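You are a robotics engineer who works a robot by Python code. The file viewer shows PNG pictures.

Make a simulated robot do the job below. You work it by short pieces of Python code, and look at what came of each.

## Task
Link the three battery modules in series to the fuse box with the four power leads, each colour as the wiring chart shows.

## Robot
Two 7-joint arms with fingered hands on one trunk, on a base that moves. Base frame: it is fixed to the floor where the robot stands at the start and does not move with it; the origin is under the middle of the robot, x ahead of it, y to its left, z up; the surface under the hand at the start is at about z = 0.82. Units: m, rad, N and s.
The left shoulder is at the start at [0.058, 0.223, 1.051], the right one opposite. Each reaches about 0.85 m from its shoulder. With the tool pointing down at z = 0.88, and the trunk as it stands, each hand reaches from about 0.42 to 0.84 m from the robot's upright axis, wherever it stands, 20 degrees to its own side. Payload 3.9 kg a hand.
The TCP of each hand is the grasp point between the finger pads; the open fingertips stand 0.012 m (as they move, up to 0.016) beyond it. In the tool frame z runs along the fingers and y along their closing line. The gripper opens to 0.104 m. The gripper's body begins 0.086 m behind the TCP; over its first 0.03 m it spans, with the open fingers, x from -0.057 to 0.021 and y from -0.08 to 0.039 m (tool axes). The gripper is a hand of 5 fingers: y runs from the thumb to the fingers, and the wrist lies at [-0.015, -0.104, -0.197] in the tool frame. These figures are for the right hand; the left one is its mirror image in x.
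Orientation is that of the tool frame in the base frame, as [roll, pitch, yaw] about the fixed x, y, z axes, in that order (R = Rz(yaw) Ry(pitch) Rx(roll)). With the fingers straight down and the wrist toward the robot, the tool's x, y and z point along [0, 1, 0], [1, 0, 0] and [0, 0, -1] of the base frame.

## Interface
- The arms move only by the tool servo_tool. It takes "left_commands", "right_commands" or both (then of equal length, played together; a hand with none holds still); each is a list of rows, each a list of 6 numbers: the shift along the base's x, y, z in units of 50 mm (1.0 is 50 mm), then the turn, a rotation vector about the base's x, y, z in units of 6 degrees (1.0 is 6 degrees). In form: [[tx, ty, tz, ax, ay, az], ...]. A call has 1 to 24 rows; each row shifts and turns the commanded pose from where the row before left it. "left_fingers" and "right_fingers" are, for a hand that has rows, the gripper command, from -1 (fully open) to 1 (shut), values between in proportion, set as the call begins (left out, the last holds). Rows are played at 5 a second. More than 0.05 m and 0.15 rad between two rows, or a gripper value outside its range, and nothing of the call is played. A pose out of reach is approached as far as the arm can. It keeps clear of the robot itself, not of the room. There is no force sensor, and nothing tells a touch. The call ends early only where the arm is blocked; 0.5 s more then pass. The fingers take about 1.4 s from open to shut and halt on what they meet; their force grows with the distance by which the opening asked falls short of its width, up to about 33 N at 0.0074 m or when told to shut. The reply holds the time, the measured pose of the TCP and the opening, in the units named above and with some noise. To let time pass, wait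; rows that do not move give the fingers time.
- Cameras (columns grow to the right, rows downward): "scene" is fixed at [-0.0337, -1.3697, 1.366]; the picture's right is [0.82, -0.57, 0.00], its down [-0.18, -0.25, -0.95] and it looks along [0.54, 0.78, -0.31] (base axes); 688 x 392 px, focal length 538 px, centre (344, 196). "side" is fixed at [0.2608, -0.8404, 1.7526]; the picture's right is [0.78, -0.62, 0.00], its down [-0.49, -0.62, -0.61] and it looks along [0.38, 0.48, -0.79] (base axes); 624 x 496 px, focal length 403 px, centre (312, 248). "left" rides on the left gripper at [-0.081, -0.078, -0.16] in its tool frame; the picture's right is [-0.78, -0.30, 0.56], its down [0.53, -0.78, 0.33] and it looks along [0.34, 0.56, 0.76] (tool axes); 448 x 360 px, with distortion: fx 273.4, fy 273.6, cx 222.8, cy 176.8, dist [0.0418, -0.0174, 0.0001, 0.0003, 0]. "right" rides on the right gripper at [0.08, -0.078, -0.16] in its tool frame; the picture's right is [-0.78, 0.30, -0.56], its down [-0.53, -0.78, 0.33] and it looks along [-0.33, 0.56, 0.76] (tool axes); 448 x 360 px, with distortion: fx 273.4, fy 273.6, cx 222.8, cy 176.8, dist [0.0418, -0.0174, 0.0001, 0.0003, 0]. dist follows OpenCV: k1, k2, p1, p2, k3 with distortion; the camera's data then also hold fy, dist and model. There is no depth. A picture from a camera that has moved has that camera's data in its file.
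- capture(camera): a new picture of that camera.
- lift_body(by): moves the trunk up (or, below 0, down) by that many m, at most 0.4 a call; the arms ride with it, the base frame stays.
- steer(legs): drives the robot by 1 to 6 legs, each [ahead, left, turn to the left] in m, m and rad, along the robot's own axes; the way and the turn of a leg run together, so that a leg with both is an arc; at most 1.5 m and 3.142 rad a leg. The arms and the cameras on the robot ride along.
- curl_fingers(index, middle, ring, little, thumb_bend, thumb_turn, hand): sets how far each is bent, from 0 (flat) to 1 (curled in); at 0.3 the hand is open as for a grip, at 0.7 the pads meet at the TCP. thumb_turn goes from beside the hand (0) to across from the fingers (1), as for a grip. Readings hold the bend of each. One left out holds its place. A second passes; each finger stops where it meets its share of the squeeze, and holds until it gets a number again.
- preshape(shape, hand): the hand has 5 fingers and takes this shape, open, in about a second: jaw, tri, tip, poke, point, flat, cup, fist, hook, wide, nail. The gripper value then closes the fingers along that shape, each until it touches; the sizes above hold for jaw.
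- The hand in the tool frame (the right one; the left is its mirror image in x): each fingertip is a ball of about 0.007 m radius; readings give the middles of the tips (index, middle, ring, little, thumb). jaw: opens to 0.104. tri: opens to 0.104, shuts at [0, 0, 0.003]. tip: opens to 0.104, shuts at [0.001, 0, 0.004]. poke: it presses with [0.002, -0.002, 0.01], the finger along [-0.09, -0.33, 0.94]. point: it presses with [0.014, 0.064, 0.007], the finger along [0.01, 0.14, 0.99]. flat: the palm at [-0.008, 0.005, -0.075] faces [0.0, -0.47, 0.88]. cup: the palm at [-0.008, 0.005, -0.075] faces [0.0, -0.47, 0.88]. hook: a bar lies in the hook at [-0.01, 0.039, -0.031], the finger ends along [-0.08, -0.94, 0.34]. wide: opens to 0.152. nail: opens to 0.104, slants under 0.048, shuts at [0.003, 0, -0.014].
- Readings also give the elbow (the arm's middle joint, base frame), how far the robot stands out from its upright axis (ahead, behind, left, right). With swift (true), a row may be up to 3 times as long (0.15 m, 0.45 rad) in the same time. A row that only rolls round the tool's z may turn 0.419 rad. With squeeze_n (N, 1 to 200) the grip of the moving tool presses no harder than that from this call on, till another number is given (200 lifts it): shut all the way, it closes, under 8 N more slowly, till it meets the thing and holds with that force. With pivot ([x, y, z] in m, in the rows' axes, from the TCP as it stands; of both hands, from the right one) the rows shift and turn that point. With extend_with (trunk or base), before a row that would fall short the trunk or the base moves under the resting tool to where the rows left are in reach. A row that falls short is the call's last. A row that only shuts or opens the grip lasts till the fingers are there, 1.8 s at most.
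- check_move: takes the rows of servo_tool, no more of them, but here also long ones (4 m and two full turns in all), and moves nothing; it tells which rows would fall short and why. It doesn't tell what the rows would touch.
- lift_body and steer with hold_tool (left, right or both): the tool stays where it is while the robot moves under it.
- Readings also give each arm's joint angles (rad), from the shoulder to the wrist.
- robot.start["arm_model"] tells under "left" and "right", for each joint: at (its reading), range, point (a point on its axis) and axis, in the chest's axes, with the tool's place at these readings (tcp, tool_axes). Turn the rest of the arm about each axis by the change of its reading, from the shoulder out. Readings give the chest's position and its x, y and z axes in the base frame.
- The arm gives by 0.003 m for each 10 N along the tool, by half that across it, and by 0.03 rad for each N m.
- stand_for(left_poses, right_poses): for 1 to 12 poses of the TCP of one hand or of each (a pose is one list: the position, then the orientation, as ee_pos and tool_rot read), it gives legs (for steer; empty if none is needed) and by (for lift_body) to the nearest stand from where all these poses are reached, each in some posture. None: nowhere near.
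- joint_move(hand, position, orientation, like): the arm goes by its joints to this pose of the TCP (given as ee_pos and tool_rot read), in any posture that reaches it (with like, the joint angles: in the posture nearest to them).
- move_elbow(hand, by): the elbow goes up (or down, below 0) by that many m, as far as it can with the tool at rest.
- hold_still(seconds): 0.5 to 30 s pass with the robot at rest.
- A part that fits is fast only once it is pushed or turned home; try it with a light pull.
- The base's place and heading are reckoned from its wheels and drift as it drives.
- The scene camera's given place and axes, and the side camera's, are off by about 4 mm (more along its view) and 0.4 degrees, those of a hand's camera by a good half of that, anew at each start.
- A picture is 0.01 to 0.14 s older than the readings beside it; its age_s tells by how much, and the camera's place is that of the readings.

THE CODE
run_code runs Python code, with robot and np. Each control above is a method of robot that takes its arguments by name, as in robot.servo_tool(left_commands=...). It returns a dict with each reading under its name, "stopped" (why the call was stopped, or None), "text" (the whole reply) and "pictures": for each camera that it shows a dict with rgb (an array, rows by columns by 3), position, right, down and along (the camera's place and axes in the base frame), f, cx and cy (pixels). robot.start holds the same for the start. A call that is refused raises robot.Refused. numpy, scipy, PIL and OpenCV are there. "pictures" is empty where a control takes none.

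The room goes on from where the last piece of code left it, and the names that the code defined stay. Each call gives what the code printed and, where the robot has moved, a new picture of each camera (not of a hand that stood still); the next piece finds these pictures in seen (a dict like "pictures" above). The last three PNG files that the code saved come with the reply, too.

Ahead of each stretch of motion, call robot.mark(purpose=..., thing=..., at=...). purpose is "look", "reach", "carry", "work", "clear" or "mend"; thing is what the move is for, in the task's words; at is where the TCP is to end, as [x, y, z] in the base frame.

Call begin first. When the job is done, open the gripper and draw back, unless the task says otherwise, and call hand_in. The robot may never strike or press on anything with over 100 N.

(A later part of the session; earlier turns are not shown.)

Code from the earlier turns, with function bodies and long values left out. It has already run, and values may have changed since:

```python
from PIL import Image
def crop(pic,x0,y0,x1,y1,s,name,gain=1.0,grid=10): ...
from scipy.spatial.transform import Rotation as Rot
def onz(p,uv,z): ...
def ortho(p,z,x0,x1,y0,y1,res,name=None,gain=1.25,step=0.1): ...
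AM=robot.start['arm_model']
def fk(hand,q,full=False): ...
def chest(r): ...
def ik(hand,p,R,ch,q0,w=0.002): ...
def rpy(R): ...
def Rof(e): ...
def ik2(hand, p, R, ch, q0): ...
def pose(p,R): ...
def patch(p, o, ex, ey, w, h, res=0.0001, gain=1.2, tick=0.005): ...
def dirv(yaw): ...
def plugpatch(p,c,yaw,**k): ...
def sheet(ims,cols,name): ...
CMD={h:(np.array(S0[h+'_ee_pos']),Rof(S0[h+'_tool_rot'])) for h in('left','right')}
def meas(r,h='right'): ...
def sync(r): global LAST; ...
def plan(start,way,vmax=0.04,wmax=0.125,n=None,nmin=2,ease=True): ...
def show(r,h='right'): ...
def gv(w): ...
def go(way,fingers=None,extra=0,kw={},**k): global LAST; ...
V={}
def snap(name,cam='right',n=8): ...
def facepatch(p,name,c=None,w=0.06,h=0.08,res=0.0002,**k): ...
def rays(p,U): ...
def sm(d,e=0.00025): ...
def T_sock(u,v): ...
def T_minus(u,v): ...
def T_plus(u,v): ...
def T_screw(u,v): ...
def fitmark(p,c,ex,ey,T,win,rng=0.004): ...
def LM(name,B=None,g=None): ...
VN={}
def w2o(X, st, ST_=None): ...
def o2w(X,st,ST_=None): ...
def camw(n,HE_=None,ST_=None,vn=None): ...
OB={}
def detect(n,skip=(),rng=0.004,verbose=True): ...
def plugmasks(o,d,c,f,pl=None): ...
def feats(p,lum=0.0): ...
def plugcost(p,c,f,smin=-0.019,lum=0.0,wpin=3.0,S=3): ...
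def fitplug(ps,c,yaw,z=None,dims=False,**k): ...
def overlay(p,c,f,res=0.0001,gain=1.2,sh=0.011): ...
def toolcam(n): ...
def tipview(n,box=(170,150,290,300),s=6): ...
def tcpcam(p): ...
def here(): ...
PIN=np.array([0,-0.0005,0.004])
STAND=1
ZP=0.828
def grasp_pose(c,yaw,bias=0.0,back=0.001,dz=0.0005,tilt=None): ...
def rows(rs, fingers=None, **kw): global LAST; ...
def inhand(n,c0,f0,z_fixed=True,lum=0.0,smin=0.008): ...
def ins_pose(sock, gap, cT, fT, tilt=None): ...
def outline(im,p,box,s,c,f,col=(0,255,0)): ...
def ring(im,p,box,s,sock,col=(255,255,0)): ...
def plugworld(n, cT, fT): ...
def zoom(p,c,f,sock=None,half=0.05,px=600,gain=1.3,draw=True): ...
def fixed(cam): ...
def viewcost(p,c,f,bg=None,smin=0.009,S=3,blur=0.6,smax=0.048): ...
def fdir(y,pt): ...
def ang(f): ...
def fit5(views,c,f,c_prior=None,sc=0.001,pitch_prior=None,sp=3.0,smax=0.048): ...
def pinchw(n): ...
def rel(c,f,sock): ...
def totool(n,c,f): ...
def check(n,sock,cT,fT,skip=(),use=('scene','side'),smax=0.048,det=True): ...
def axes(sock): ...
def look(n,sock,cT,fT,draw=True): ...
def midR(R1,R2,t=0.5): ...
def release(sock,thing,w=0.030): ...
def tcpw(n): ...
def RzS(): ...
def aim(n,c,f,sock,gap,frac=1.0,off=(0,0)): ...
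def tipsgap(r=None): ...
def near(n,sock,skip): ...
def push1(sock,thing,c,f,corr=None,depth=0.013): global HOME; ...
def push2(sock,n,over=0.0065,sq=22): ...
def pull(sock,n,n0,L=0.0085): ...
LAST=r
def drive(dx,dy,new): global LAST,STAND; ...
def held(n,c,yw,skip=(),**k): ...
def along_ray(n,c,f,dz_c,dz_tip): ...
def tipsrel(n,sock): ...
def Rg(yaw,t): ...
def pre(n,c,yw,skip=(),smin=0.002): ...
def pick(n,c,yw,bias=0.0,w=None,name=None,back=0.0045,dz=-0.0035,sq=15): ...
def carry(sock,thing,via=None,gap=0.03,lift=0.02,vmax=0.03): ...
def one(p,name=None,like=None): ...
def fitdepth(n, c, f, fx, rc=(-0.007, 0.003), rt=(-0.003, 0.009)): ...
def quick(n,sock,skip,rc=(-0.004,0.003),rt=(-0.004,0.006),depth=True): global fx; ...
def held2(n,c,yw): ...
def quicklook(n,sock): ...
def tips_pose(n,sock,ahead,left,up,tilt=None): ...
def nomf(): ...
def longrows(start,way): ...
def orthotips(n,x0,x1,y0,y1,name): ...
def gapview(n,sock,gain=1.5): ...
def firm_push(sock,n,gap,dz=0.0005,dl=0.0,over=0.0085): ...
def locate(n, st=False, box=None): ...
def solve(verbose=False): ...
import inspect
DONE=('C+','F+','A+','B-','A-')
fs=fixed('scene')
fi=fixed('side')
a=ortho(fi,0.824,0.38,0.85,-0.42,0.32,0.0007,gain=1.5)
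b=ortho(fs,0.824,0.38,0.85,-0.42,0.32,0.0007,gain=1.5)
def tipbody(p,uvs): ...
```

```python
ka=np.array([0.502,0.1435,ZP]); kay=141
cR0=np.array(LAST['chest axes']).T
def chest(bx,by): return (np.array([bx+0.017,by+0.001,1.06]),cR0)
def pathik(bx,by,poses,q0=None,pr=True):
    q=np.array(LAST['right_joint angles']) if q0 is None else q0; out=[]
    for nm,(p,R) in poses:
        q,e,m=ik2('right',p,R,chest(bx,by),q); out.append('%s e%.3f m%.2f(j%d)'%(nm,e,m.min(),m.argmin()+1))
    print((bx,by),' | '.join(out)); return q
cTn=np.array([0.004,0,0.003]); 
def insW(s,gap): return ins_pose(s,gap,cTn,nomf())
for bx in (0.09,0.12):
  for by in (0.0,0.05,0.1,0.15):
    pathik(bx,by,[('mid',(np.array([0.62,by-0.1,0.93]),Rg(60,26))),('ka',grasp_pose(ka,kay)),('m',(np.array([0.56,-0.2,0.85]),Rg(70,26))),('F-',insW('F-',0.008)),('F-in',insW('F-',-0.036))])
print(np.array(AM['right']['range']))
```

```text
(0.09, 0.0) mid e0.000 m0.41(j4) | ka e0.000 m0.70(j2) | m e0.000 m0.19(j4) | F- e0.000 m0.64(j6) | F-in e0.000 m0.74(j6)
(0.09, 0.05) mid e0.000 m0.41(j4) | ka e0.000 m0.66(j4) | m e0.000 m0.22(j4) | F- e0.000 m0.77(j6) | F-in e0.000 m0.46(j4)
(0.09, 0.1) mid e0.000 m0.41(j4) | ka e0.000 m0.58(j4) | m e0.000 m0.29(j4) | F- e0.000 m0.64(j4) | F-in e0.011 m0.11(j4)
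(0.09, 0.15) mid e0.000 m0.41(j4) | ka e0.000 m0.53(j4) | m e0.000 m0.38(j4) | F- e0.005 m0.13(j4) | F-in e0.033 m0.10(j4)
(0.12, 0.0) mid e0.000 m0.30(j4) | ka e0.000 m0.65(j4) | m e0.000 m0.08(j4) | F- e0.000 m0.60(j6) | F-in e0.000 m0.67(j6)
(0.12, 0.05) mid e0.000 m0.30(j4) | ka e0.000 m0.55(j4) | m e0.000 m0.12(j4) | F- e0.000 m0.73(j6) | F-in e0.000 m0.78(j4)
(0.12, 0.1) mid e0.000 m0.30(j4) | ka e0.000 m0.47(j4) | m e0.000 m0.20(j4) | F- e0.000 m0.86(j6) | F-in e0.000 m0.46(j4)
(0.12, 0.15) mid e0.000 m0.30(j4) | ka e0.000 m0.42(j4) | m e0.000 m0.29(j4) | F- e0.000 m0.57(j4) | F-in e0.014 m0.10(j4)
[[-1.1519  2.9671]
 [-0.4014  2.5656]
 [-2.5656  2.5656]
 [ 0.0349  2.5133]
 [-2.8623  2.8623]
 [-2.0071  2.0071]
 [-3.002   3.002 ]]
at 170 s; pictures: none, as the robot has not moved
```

```python
Fw,Lf,Up=axes('A-'); p0,R0=CMD['right']
end=np.array([0.63,0.36,0.93])
robot.mark(purpose='clear',thing='black lead plug in A-',at=list(map(float,end)))
r=rows([[0,0,0],[0,0,0],-0.003*Fw+0.005*Up],fingers=gv(0.030),squeeze_n=12)
p1=CMD['right'][0]
r=go([(p1-0.014*Fw+0.025*Up,R0),(np.array([0.72,0.31,0.925]),Rg(25,26)),(end,Rg(70,26))],vmax=0.04)
robot.mark(purpose='reach',thing='free plug of the black lead',at=[0.502,0.1435,0.86])
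r=drive(-0.005,-0.387,3)
p=snap('r64',n=4); p['stand']=STAND; VN['r64']=np.zeros(6); detect('r64',skip=DONE,rng=0.008); locate('r64',st=True)
```

```text
t 172.0 stopped None right [0.7933 0.2825 0.8754] err [ 1.5  1.8 -0.9] rot err [ 0.04  0.04 -0.23] w 0.0297
  q [1.744, 0.12, -1.611, 0.969, 0.887, -1.857, 2.604] elbow [0.4888, 0.1855, 1.0581] base [0.1093, 0.4266, 0.002] chest [0.1258, 0.4282, 1.0593]
t 175.2 stopped None right [0.6327 0.3635 0.9307] err [2.7 3.5 0.7] rot err [-0.43 -0.04 -0.3 ] w 0.0296
  q [1.826, 0.686, -1.508, 2.086, 0.956, -1.395, 1.957] elbow [0.4275, 0.011, 1.0805] base [0.1093, 0.4266, 0.002] chest [0.1249, 0.4267, 1.061]
t 178.2 stopped None right [ 0.6282 -0.0301  0.9305] err [ 7.9 -1.3  0.5] rot err [-0.25 -0.05 -0.79] w 0.0296
  q [1.826, 0.684, -1.508, 2.086, 0.956, -1.395, 1.958] elbow [0.4251, -0.3813, 1.0805] base [0.0988, 0.0315, 0.014] chest [0.1208, 0.032, 1.0599]
[0.728, 0.422, 0.495, 0.479]
r64 B+(0.97 0.8 -1.7) B+s(0.93 1.0 -1.7) AFR(0.84 -3.6 -1.7) BFL(0.86 -2.5 -1.4) BFR(0.85 -1.8 -0.5) CFL(0.83 -1.2 -0.5)
vn [ 0.1 -0.4 -0.7 -0.6 -0.2  0.2] st [-1.3  2.2  8.2] rms 0.99
at 178 s; pictures: scene, right, left, side
```

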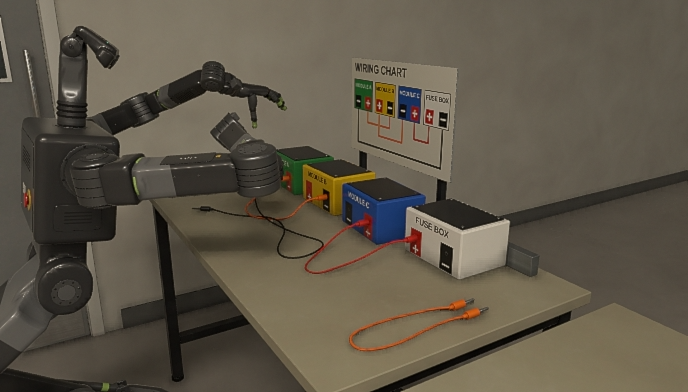

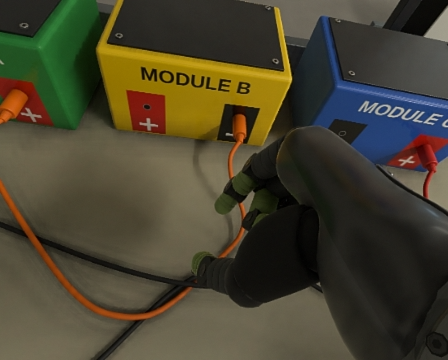

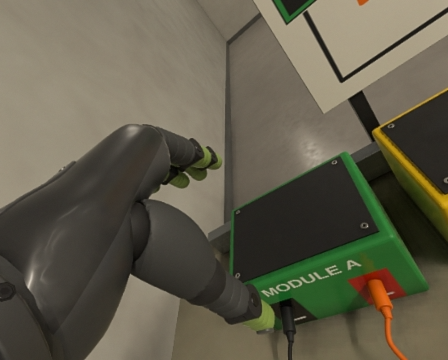

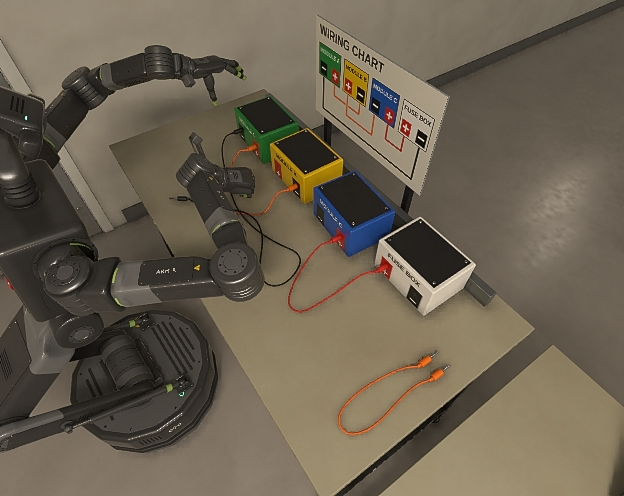

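```python
print(LAST['chest axes'],V['r64']['read']['robot x, y, heading'])
detect('r64',skip=DONE,rng=0.004); OB['r64']={k:v for k,v in OB['r64'].items() if k[0]!='A'}; locate('r64',st=True)
detect('r64',skip=DONE,rng=0.004)
pm,Rm=meas(LAST)
CMD['right']=(pm-np.array([0.0027,0.0035,0.0007]),Rot.from_rotvec(np.radians([0.43,0.04,0.3])).as_matrix()@Rm); show(LAST)
gp,gR=grasp_pose(ka,kay,back=0.0045,dz=0.025)
way=[(np.array([0.55,0.08,0.905]),midR(CMD['right'][1],gR,0.6)),(gp,gR)]
ip,iR=ins_pose('F-',0.008,cTn,nomf())
way2=way+[(np.array([0.53,-0.05,0.85]),Rg(95,26)),(np.array([0.56,-0.3,0.85]),Rg(35,26)),(np.array([0.61,-0.64,0.86]),Rg(-4,26)),(ip,iR),ins_pose('F-',-0.038,cTn,nomf())]
print(robot.check_move(right_commands=longrows(CMD['right'],way2))['text'])
```

```text
[[0.9864, 0.0066, -0.1644], [-0.0066, 1.0, 0.0003], [0.1644, 0.0008, 0.9864]] [0.0988, 0.0315, 0.014]
r64 B+(0.97 0.0 0.2) B+s(0.93 0.2 0.3) AFR(0.84 -0.8 0.1) BFL(0.86 -0.1 -0.2) BFR(0.85 -0.3 0.2) CFL(0.83 -0.3 -0.0)
vn [ 0.1 -0.4 -0.6  0.4 -0.4  0.3] st [-1.2  2.5  5.8] rms 0.39 
r64 B+(0.97 -0.1 0.0) B+s(0.93 0.1 0.1) AFR(0.84 -1.2 0.2) BFL(0.87 -0.3 -0.1) BFR(0.85 -0.1 0.1) CFL(0.84 0.1 -0.1)
t 178.2 stopped None right [ 0.6282 -0.0301  0.9305] err [2.7 3.5 0.7] rot err [-0.43 -0.04 -0.3 ] w 0.0296
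  q [1.826, 0.684, -1.508, 2.086, 0.956, -1.395, 1.958] elbow [0.4251, -0.3813, 1.0805] base [0.0988, 0.0315, 0.014] chest [0.1208, 0.032, 1.0599]
every row is in reach
right fingertips at the last pose, as now bent (base frame): [[0.79, -0.592, 0.867], [0.762, -0.564, 0.909], [0.744, -0.56, 0.909], [0.73, -0.558, 0.91], [0.793, -0.547, 0.868]]
at 178 s; pictures: scene, side
```

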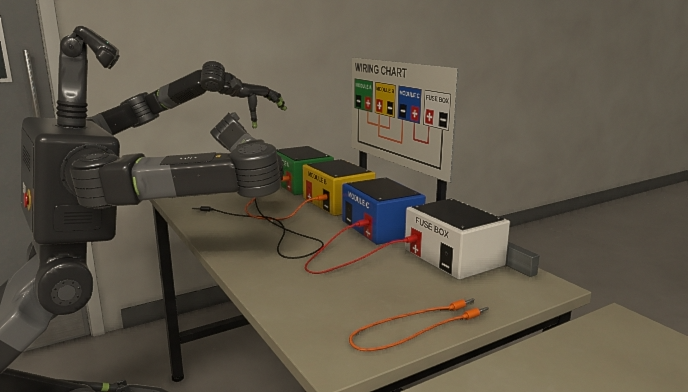

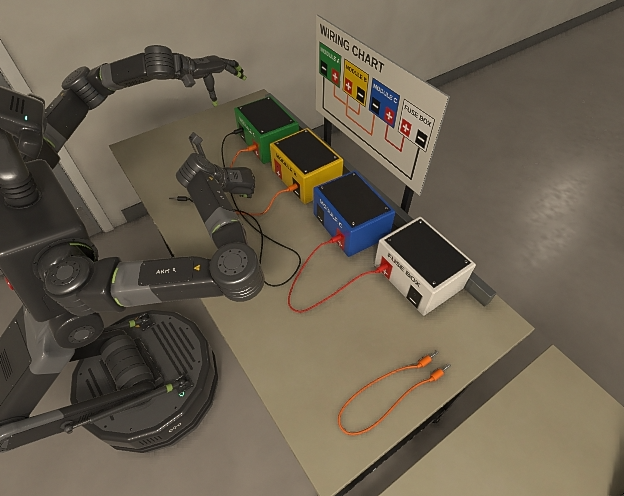

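```python
robot.mark(purpose='reach',thing='free plug of the black lead',at=list(map(float,grasp_pose(ka,kay)[0])))
r=go(way,vmax=0.04,fingers=gv(0.028))
c,yw=pre('r65',ka,kay,skip=DONE)
```

```text
t 181.1 stopped None right [0.5065 0.147  0.858 ] err [2.5 5.7 1.4] rot err [-0.06 -0.45 -0.33] w 0.0287
  q [1.648, 0.4, -1.552, 1.878, 1.417, -0.813, 0.773] elbow [0.4714, -0.2974, 1.0307] base [0.0988, 0.0314, 0.014] chest [0.121, 0.0323, 1.0598]
r65 
plug [0.5021 0.1413 0.828 ] 134.59991524205708 shift [ 0.1254 -2.1579  0.    ]
at 181 s; pictures: scene, right, side, a.png
```

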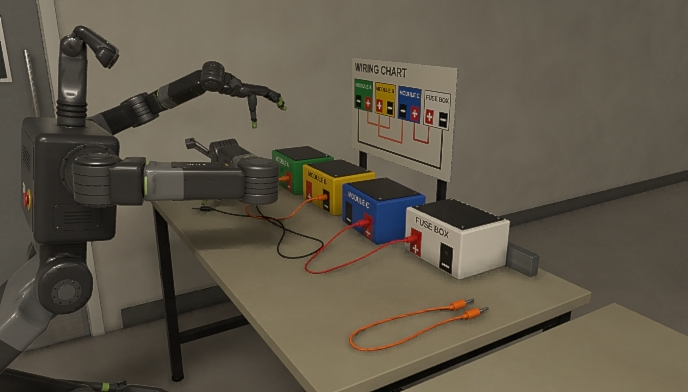

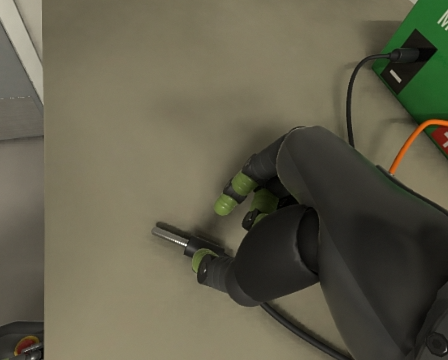

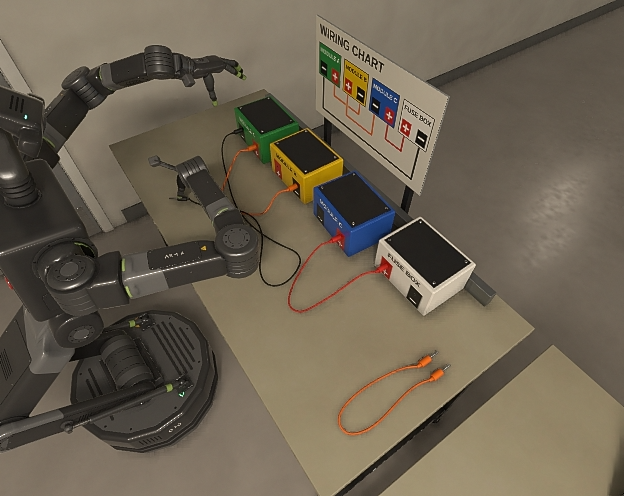

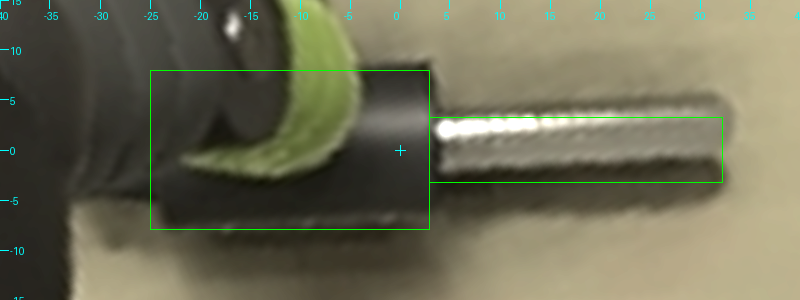

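```python
yw=137.8; c=c+0.0006*dirv(yw)
overlay(camw('r65'),c,yw,gain=1.6).save('a.png'); print(c)
fi=fixed('side')
```

```text
[0.5017 0.1417 0.828 ]
at 181 s; pictures: a.png
```

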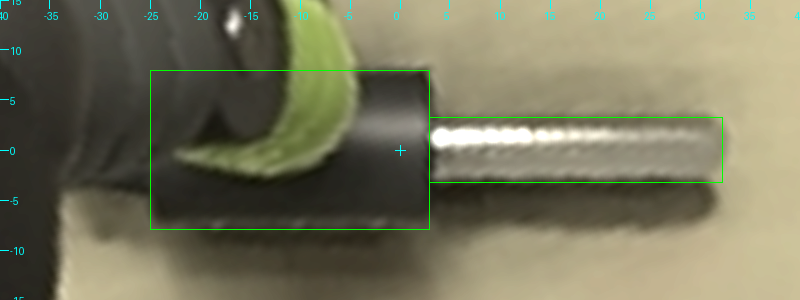

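```python
def pick2(n,c,yw,name,back=0.0045,dz=-0.003,sq=8,w=0.026,bias=0.0):
    gp,gR=grasp_pose(c,yw,bias=bias,back=back,dz=dz)
    err=w2o(tcpw(n)[0],STAND)-CMD['right'][0]; err[2]=0; gp=gp-err*0.85
    r=go([(gp+[0,0,0.012],gR),(gp,gR)],vmax=0.012,fingers=gv(w))
    print(r['right_fingertips'][0],r['right_fingertips'][4])
    r=rows([[0,0,0]]*5,fingers=1.0,squeeze_n=sq); print(r['right_fingertips'][0],r['right_fingertips'][4],tipsgap())
    p=snap(name,n=2); p['stand']=STAND; VN[name]=VN[n]*0
pick2('r65',c,yw,'r66')
cT,fT=totool('r66',c,dirv(yw)); tw,M=tcpw('r66'); print(cT,fT,[(tw+M@LAST['right_fingertips'][i]).round(4) for i in(0,4)])
overlay(toolcam('r66'),cT,fT,gain=1.6).save('a.png')
```

```text
t 182.4 stopped None right [0.5035 0.1407 0.832 ] err [1.  5.2 3.4] rot err [-0.01 -0.21  0.06] w 0.0255
  q [1.613, 0.421, -1.595, 1.908, 1.306, -0.775, 0.867] elbow [0.467, -0.303, 1.0168] base [0.0988, 0.0314, 0.014] chest [0.1201, 0.0324, 1.0602]
[0.0001, 0.0201, 0.0044] [-0.0001, -0.0206, 0.003]
t 184.0 stopped None right [0.5051 0.1397 0.8334] err [2.6 4.2 4.8] rot err [-0.24 -0.07 -0.04] w 0.0075
  q [1.614, 0.421, -1.595, 1.906, 1.312, -0.778, 0.866] elbow [0.4626, -0.3061, 1.0152] base [0.0988, 0.0314, 0.014] chest [0.12, 0.0323, 1.06]
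[0.0004, 0.0079, 0.004] [0.0015, -0.0181, 0.0043] 0.026024987992312315
[ 0.0039 -0.0026  0.0071] [ 0.9011 -0.0014  0.4336] [array([0.5121, 0.1465, 0.8293]), array([0.4938, 0.128 , 0.8296])]
at 184 s; pictures: scene, right, side, a.png
```

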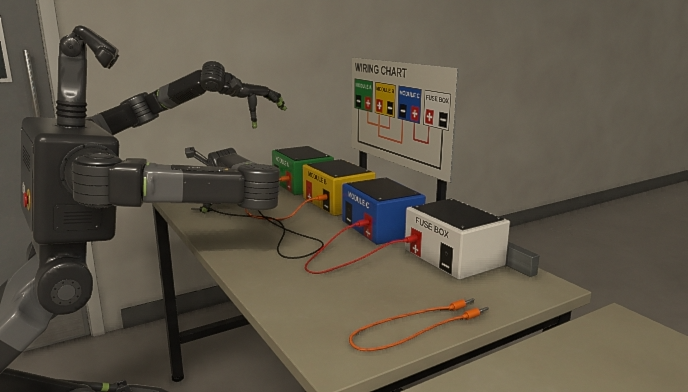

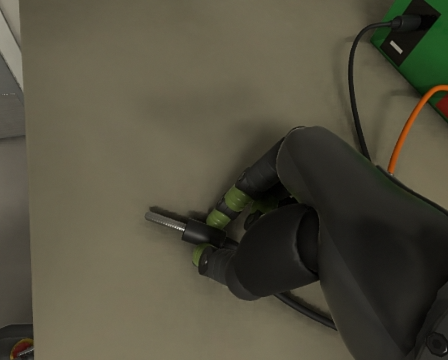

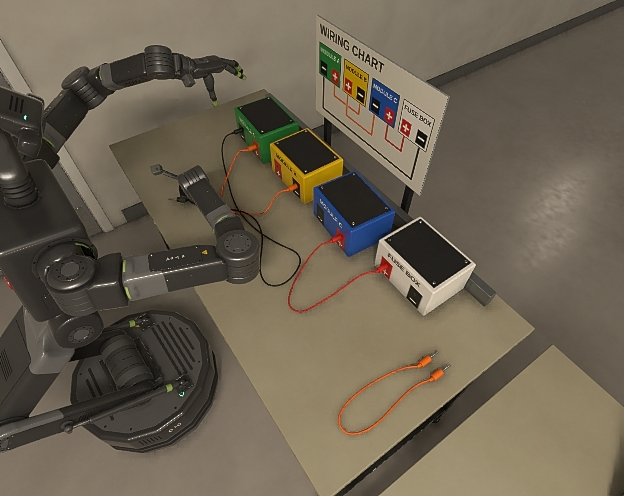

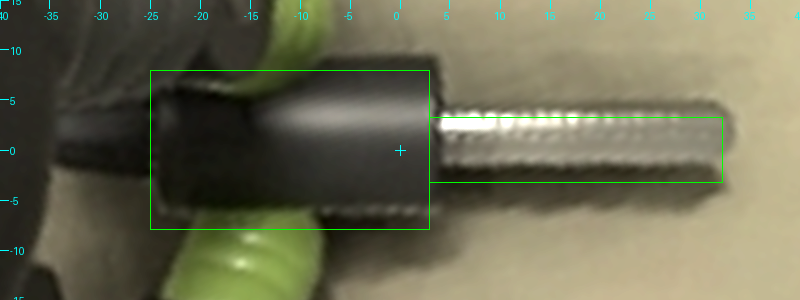

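```python
cT=cT+0.001*fT+np.array([0,-0.0018,0])
p0,R0=CMD['right']
ip,iR=ins_pose('F-',0.008,cT,fT)
wayc=[(p0+[0.002,-0.004,0.02],R0),(np.array([0.545,-0.02,0.853]),Rg(100,26)),(np.array([0.565,-0.22,0.855]),Rg(55,26)),(np.array([0.575,-0.43,0.858]),Rg(15,26)),(np.array([0.635,-0.645,0.858]),iR)]
rs,_=plan(CMD['right'],wayc,vmax=0.047,wmax=0.145); print(len(rs))
t=robot.check_move(right_commands=rs[:24])['text']; print(t)
if len(rs)<=24 and t.startswith('every'):
    robot.mark(purpose='carry',thing='free plug of the black lead to Fuse-',at=list(map(float,ip)))
    r=go(wayc,vmax=0.047,wmax=0.145); print(tipsgap(),r['right_fingertips'][0],r['right_fingertips'][4])
```

```text
22
every row is in reach
right fingertips at the last pose, as now bent (base frame): [[0.639, -0.647, 0.856], [0.607, -0.634, 0.901], [0.59, -0.629, 0.902], [0.578, -0.627, 0.903], [0.641, -0.622, 0.856]]
t 189.6 stopped None right [ 0.6378 -0.6391  0.8601] err [2.8 5.9 2.1] rot err [-0.17  0.32 -0.4 ] w 0.0
  q [1.546, 1.375, -1.412, 1.377, 0.813, -1.246, 1.927] elbow [0.244, -0.506, 1.0436] base [0.0988, 0.0315, 0.014] chest [0.1204, 0.0304, 1.0609]
0.01047950380504726 [0.0022, 0.0034, 0.0042] [0.0005, -0.0068, 0.0025]
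at 190 s; pictures: scene, right, side
```

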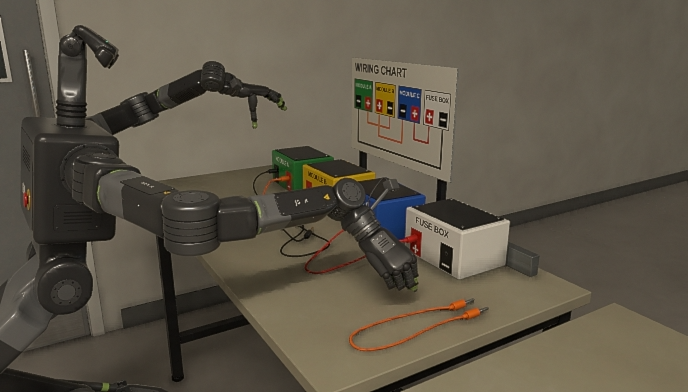

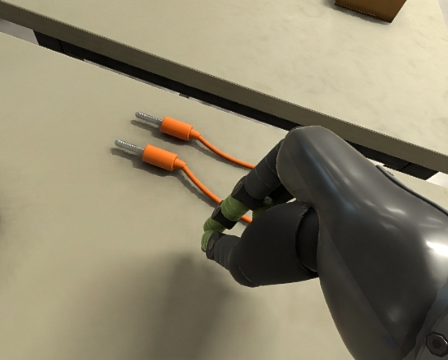

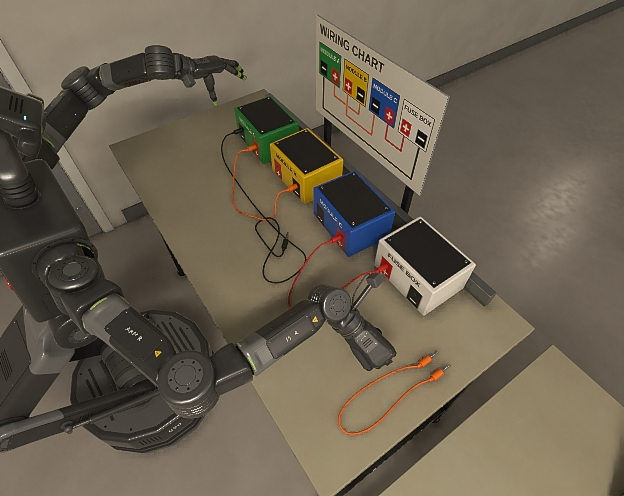

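```python
p=snap('r67',n=6); p['stand']=STAND; VN['r67']=np.zeros(6)
fs=fixed('scene'); fi=fixed('side')
a=ortho(fi,0.826,0.45,0.82,-0.40,0.20,0.0005,gain=1.5,step=0.05); b=ortho(fs,0.826,0.45,0.82,-0.40,0.20,0.0005,gain=1.5,step=0.05)
a.save('a.png'); b.save('b.png')
```

```text
at 190 s; pictures: a.png, b.png
```

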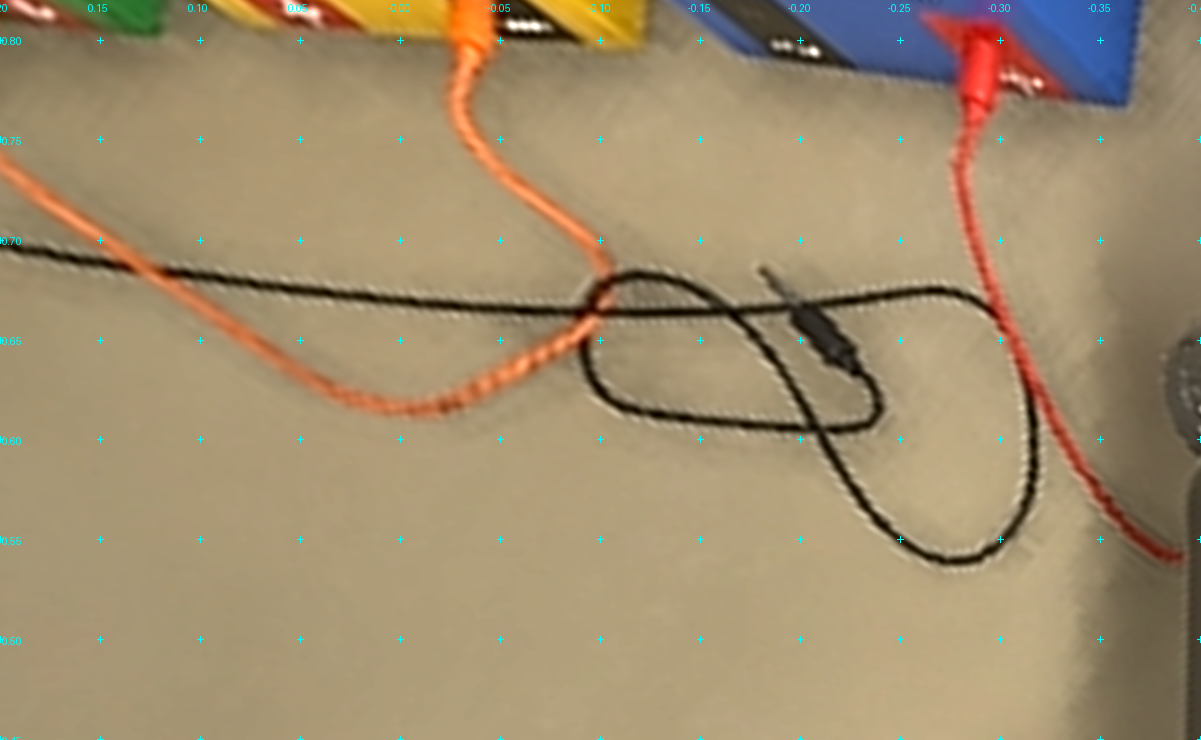

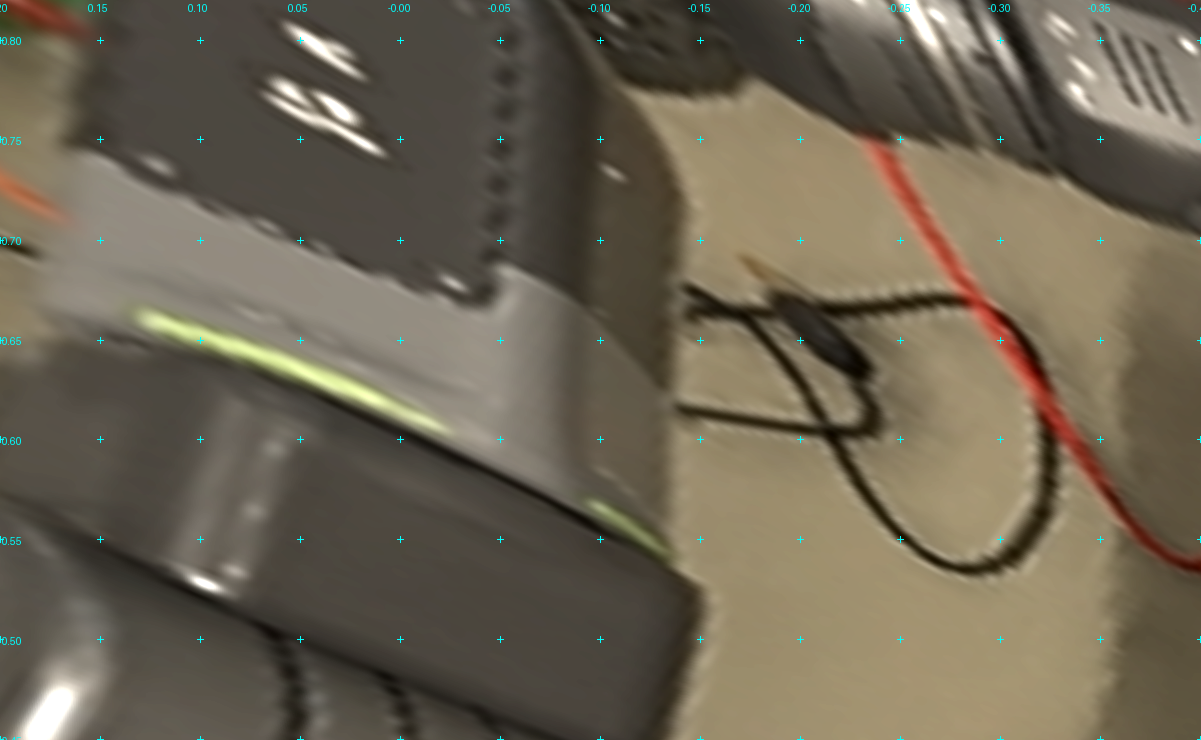

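```python
o2a,o2ay=fitplug([camw('r67')],[0.705,-0.709,ZP],-4,z=ZP,smin=-0.016); o2b,o2by=fitplug([camw('r67')],[0.702,-0.749,ZP],-4,z=ZP,smin=-0.016)
print(o2a,o2ay,o2b,o2by)
sheet([overlay(camw('r67'),o2a,o2ay),overlay(camw('r67'),o2b,o2by)],1,'b.png')
ka=np.array([0.652,-0.213,0.829]); kay=42
sheet([overlay(fi,ka,kay,gain=1.5),overlay(fs,ka,kay,gain=1.5)],1,'a.png')
im=Image.fromarray(V['r66']['rgb'][170:300,130:290]).resize((1120,910),Image.BICUBIC); im.point(lambda v:min(255,int(v*1.6))).save('c.png')
```

```text
[ 0.7009 -0.7059  0.828 ] -6.924689344198158 [ 0.6978 -0.7443  0.828 ] -6.9203247725668415
at 190 s; pictures: b.png, a.png, c.png
```

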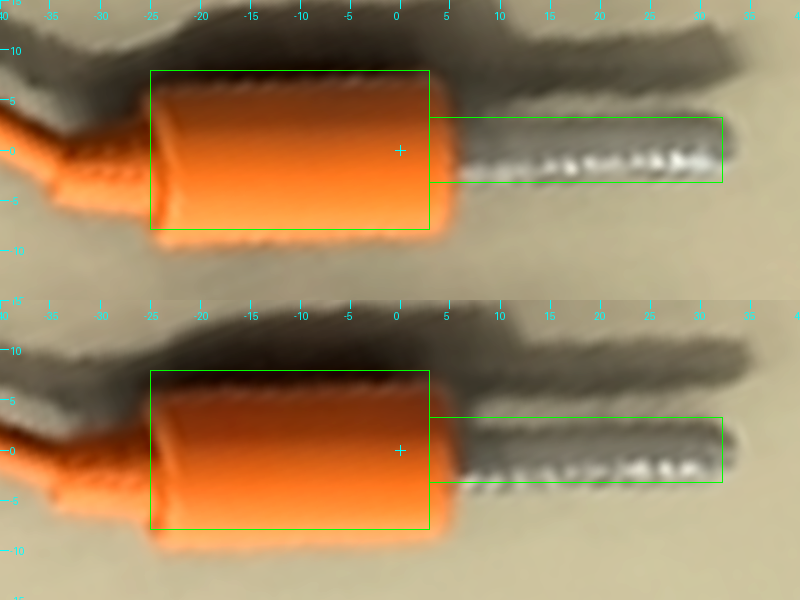

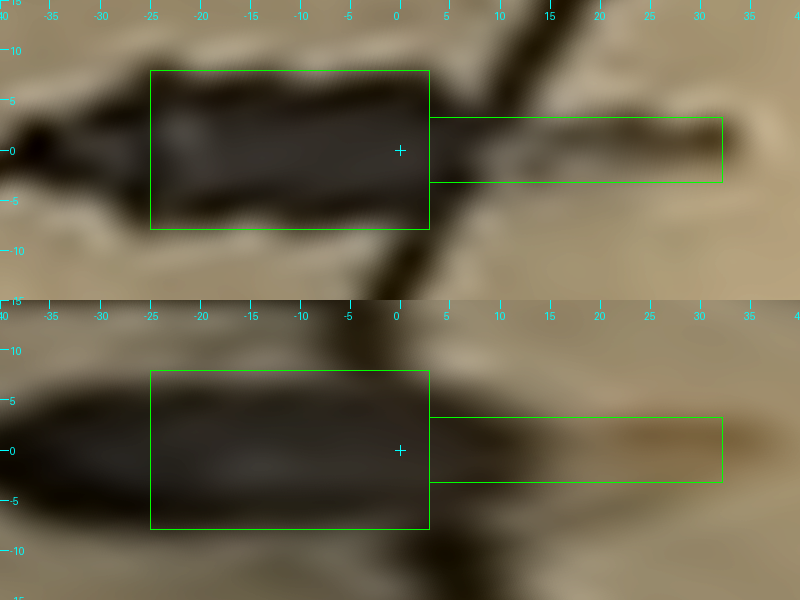

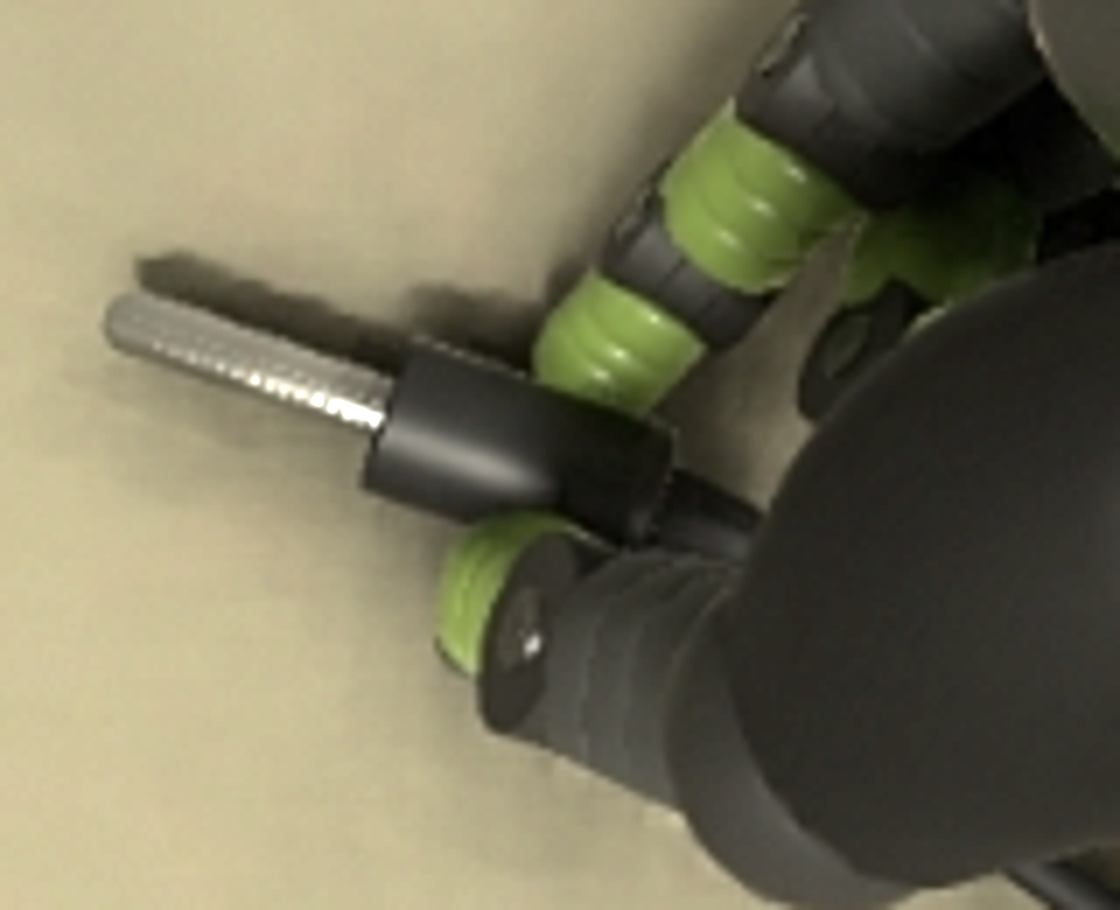

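```python
robot.mark(purpose='mend',thing='free plug of the black lead (slipped out)',at=[0.652,-0.213,0.83])
r=robot.preshape(shape='nail',hand='right'); LAST=r; print(r['right_fingertips'],r['right_gripper_width'])
gp,gR=grasp_pose(ka,kay,back=0.005,dz=0.020,tilt=20)
p0,R0=CMD['right']
r=go([(np.array([0.635,-0.50,0.905]),midR(R0,gR,0.3)),(np.array([0.64,-0.29,0.90]),midR(R0,gR,0.85)),(gp-[0.002,0.005,0],gR)],vmax=0.045,fingers=gv(0.027))
print(r['right_fingertips'],r['right_bend'])
p=snap('r68'); p['stand']=STAND; VN['r68']=np.zeros(6); detect('r68',skip=DONE)
if OB['r68']: solve(False)
overlay(camw('r68'),ka,kay,gain=1.6).save('a.png')
im=Image.fromarray(V['r68']['rgb'][150:310,120:310]).resize((1140,960),Image.BICUBIC); im.point(lambda v:min(255,int(v*1.6))).save('c.png')
```

```text
[[-0.0001, 0.0541, 0.003], [-0.0079, -0.0053, -0.0493], [-0.0254, -0.0073, -0.0568], [-0.037, -0.0078, -0.064], [0.0001, -0.0557, 0.0028]] 0.0963
t 194.2 stopped None right [ 0.647  -0.2131  0.8524] err [2.5 7.3 0.6] rot err [-0.5   0.1  -0.44] w 0.0266
  q [1.6, 0.972, -1.484, 2.07, 0.77, -1.552, 2.058] elbow [0.3602, -0.4489, 1.0319] base [0.0988, 0.0315, 0.014] chest [0.1187, 0.0324, 1.0614]
[[0.0019, 0.0211, -0.0134], [-0.0098, -0.0033, -0.0469], [-0.0246, -0.0073, -0.0552], [-0.0359, -0.0076, -0.0611], [0.0032, -0.0217, -0.015]] [0.71, 0.93, 0.95, 0.96, 0.5, 1.0]
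r68 C-(0.82 -0.4 0.3) C-s(0.98 -0.5 0.3) F-s(0.97 0.8 0.0)
vn [ 0.3 -0.1  0.8  0.  -0.3 -0.9] st [-1.2  2.5  5.8] rms 0.21
at 194 s; pictures: scene, right, side, a.png, c.png
```

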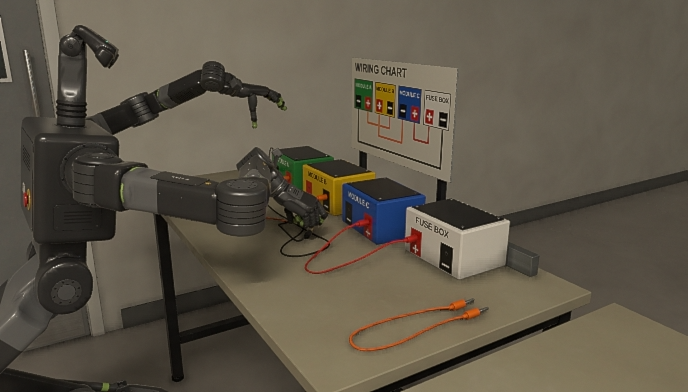

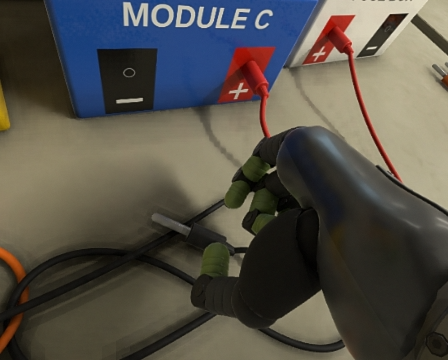

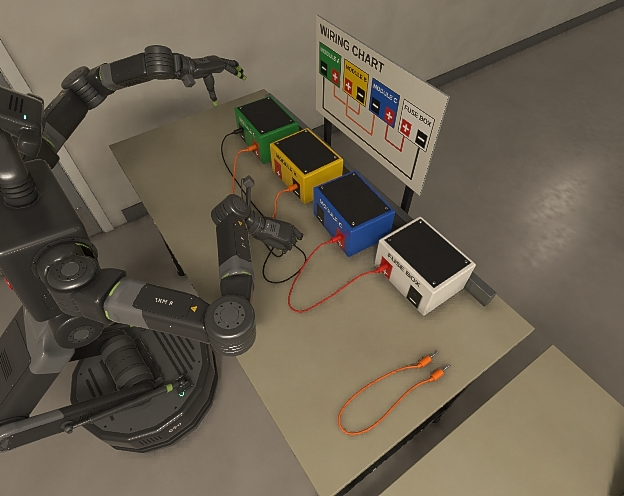

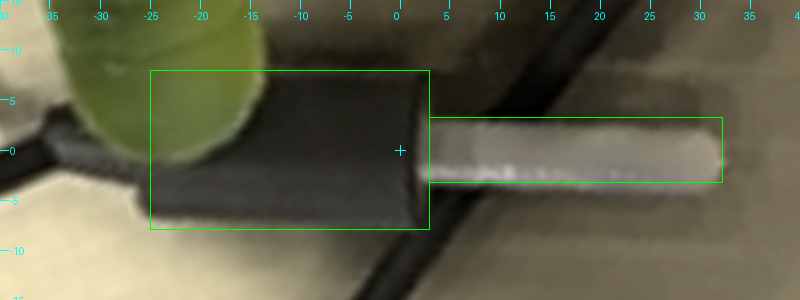

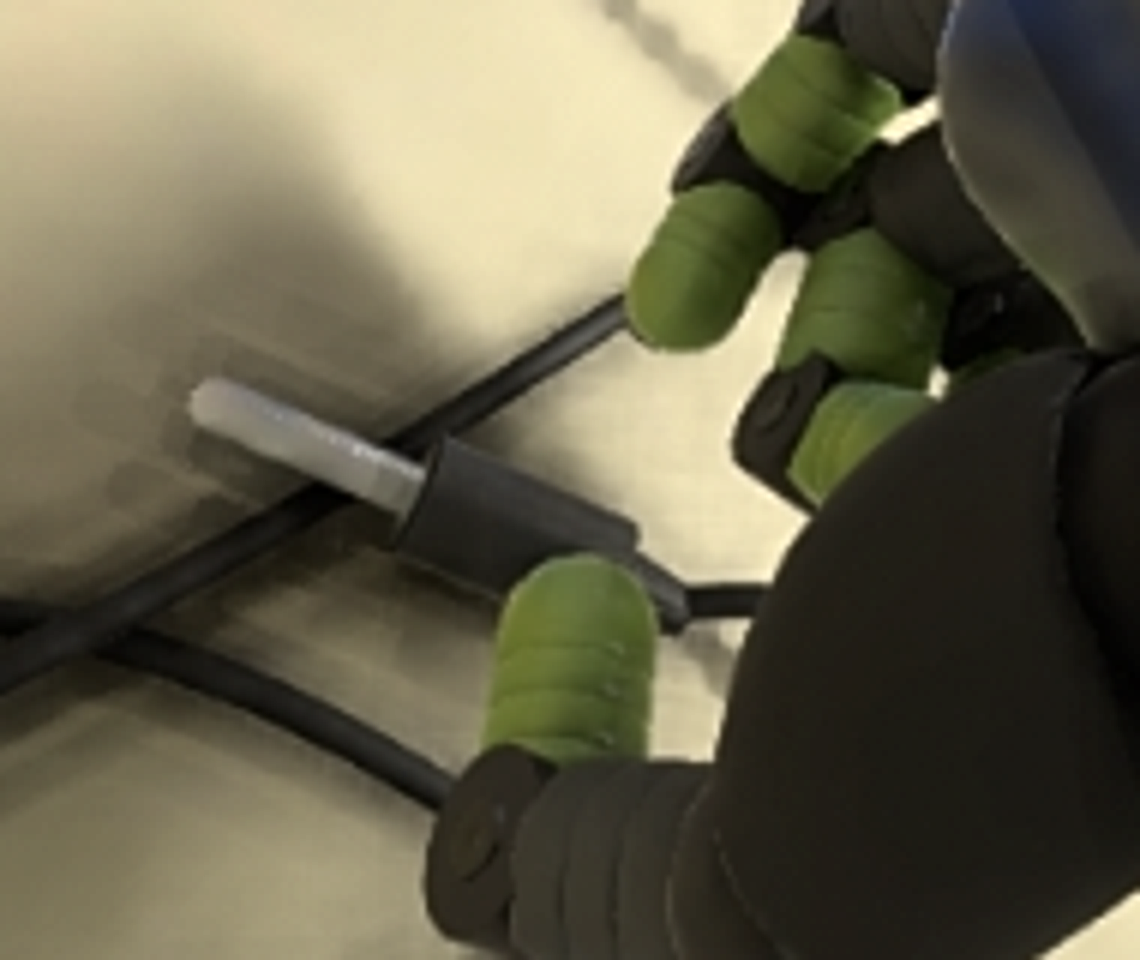

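```python
p=camw('r68'); c0=ka+0.0006*dirv(kay+90)-0.0007*dirv(kay); d=c0-p['position']; c=p['position']+d*(ZP-p['position'][2])/d[2]; yw=39.8
PIN_TIP=PIN.copy(); PIN=np.array([0.0026,-0.0003,-0.0142])
gp,gR=grasp_pose(c,yw,back=0.0055,dz=-0.0025,tilt=20)
err=w2o(tcpw('r68')[0],STAND)-CMD['right'][0]; err[2]=0; gp=gp-err*0.9; print(err)
r=go([(gp+[0,0,0.014],gR),(gp,gR)],vmax=0.012)
print(r['right_fingertips'][0],r['right_fingertips'][4])
p=snap('r69',n=2); p['stand']=STAND; VN['r69']=VN['r68'].copy()
tw,M=tcpw('r69'); print([(tw+M@LAST['right_fingertips'][i]).round(4) for i in(0,4)],c)
Q=np.array([dirv(yw),dirv(yw+90),[0,0,1]]); print([(Q@(tw+M@LAST['right_fingertips'][i]-c)*1e3).round(1) for i in(0,4)])
overlay(camw('r69'),c,yw,gain=1.8).save('a.png')
im=Image.fromarray(V['r69']['rgb'][150:310,120:310]).resize((1140,960),Image.BICUBIC); im.point(lambda v:min(255,int(v*1.8))).save('c.png')
```

```text
[0.0032 0.0075 0.    ]
t 195.7 stopped None right [ 0.6478 -0.2141  0.8143] err [2.7 6.1 3. ] rot err [-0.25  0.25 -0.49] w 0.0266
  q [1.552, 0.956, -1.541, 2.051, 0.696, -1.52, 2.138] elbow [0.3641, -0.4448, 1.0161] base [0.0988, 0.0315, 0.014] chest [0.12, 0.0313, 1.0604]
[0.0019, 0.0211, -0.0134] [0.0032, -0.0217, -0.015]
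[array([ 0.661 , -0.2359,  0.8259]), array([ 0.6344, -0.2024,  0.8278])] [ 0.6513 -0.2134  0.828 ]
[array([ -6.9, -23.6,  -2.1]), array([-5.9, 19.2, -0.2])]
at 196 s; pictures: scene, right, side, a.png, c.png
```

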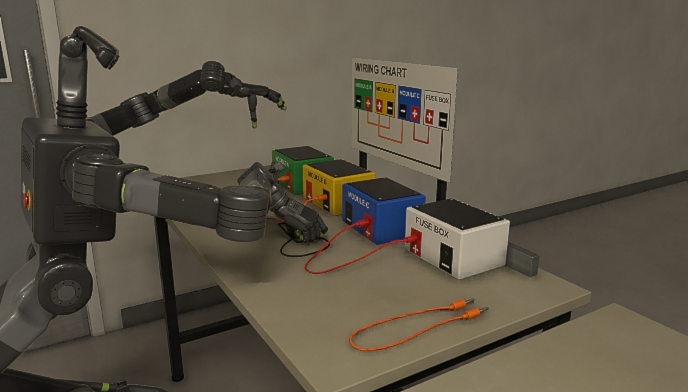

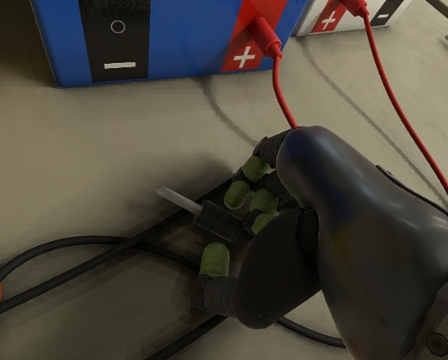

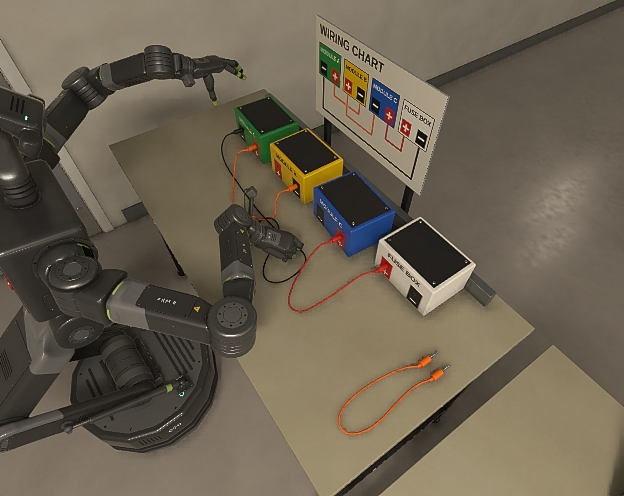

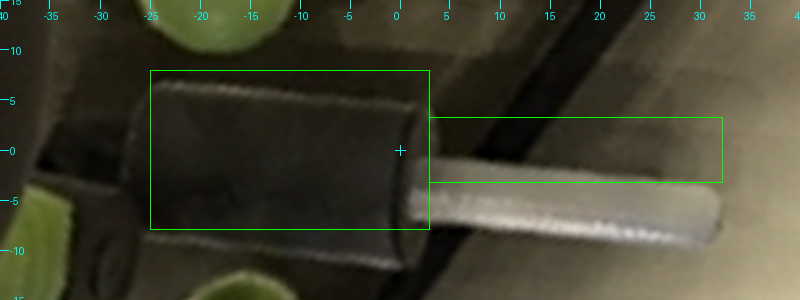

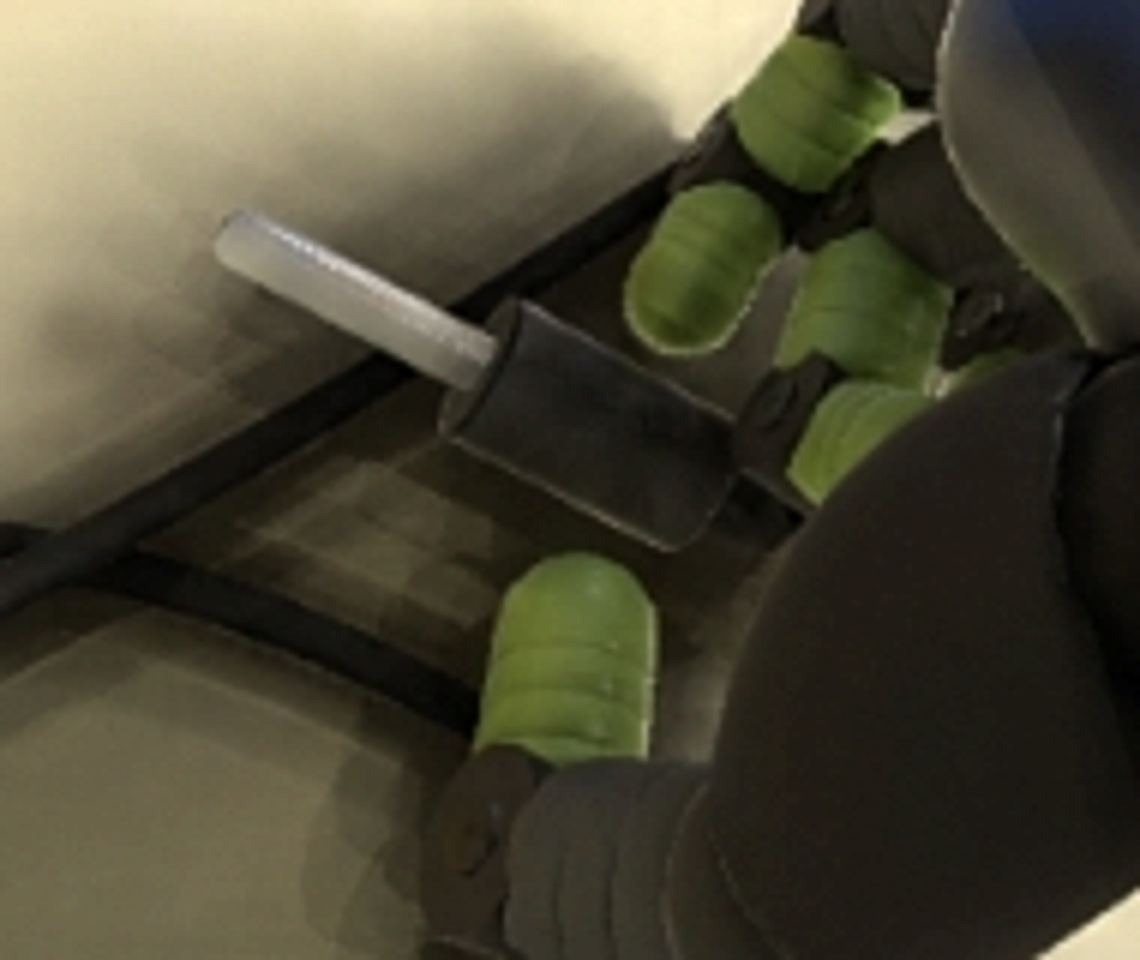

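```python
r=rows([[0,0,0]]*5,fingers=1.0,squeeze_n=7); print(r['right_fingertips'][0],r['right_fingertips'][4],tipsgap())
p=snap('r70',n=2); p['stand']=STAND; VN['r70']=VN['r68'].copy()
tw,M=tcpw('r70'); print([(Q@(tw+M@LAST['right_fingertips'][i]-c)*1e3).round(1) for i in(0,4)])
overlay(camw('r70'),c,yw,gain=1.8).save('a.png')
im=Image.fromarray(V['r70']['rgb'][150:310,120:310]).resize((1140,960),Image.BICUBIC); im.point(lambda v:min(255,int(v*1.8))).save('c.png')
```

```text
t 197.3 stopped None right [ 0.6466 -0.2138  0.8131] err [1.5 6.4 1.8] rot err [-0.33  0.18 -0.47] w 0.0086
  q [1.552, 0.955, -1.541, 2.051, 0.695, -1.522, 2.14] elbow [0.365, -0.4458, 1.0151] base [0.0988, 0.0315, 0.014] chest [0.1201, 0.0315, 1.0603]
[0.0026, 0.0101, -0.0127] [0.003, -0.0154, -0.0153] 0.025635327187301514
[array([ -6.5, -10.1,  -1.8]), array([-6.8, 15.4,  0.8])]
at 197 s; pictures: scene, right, side, a.png, c.png
```

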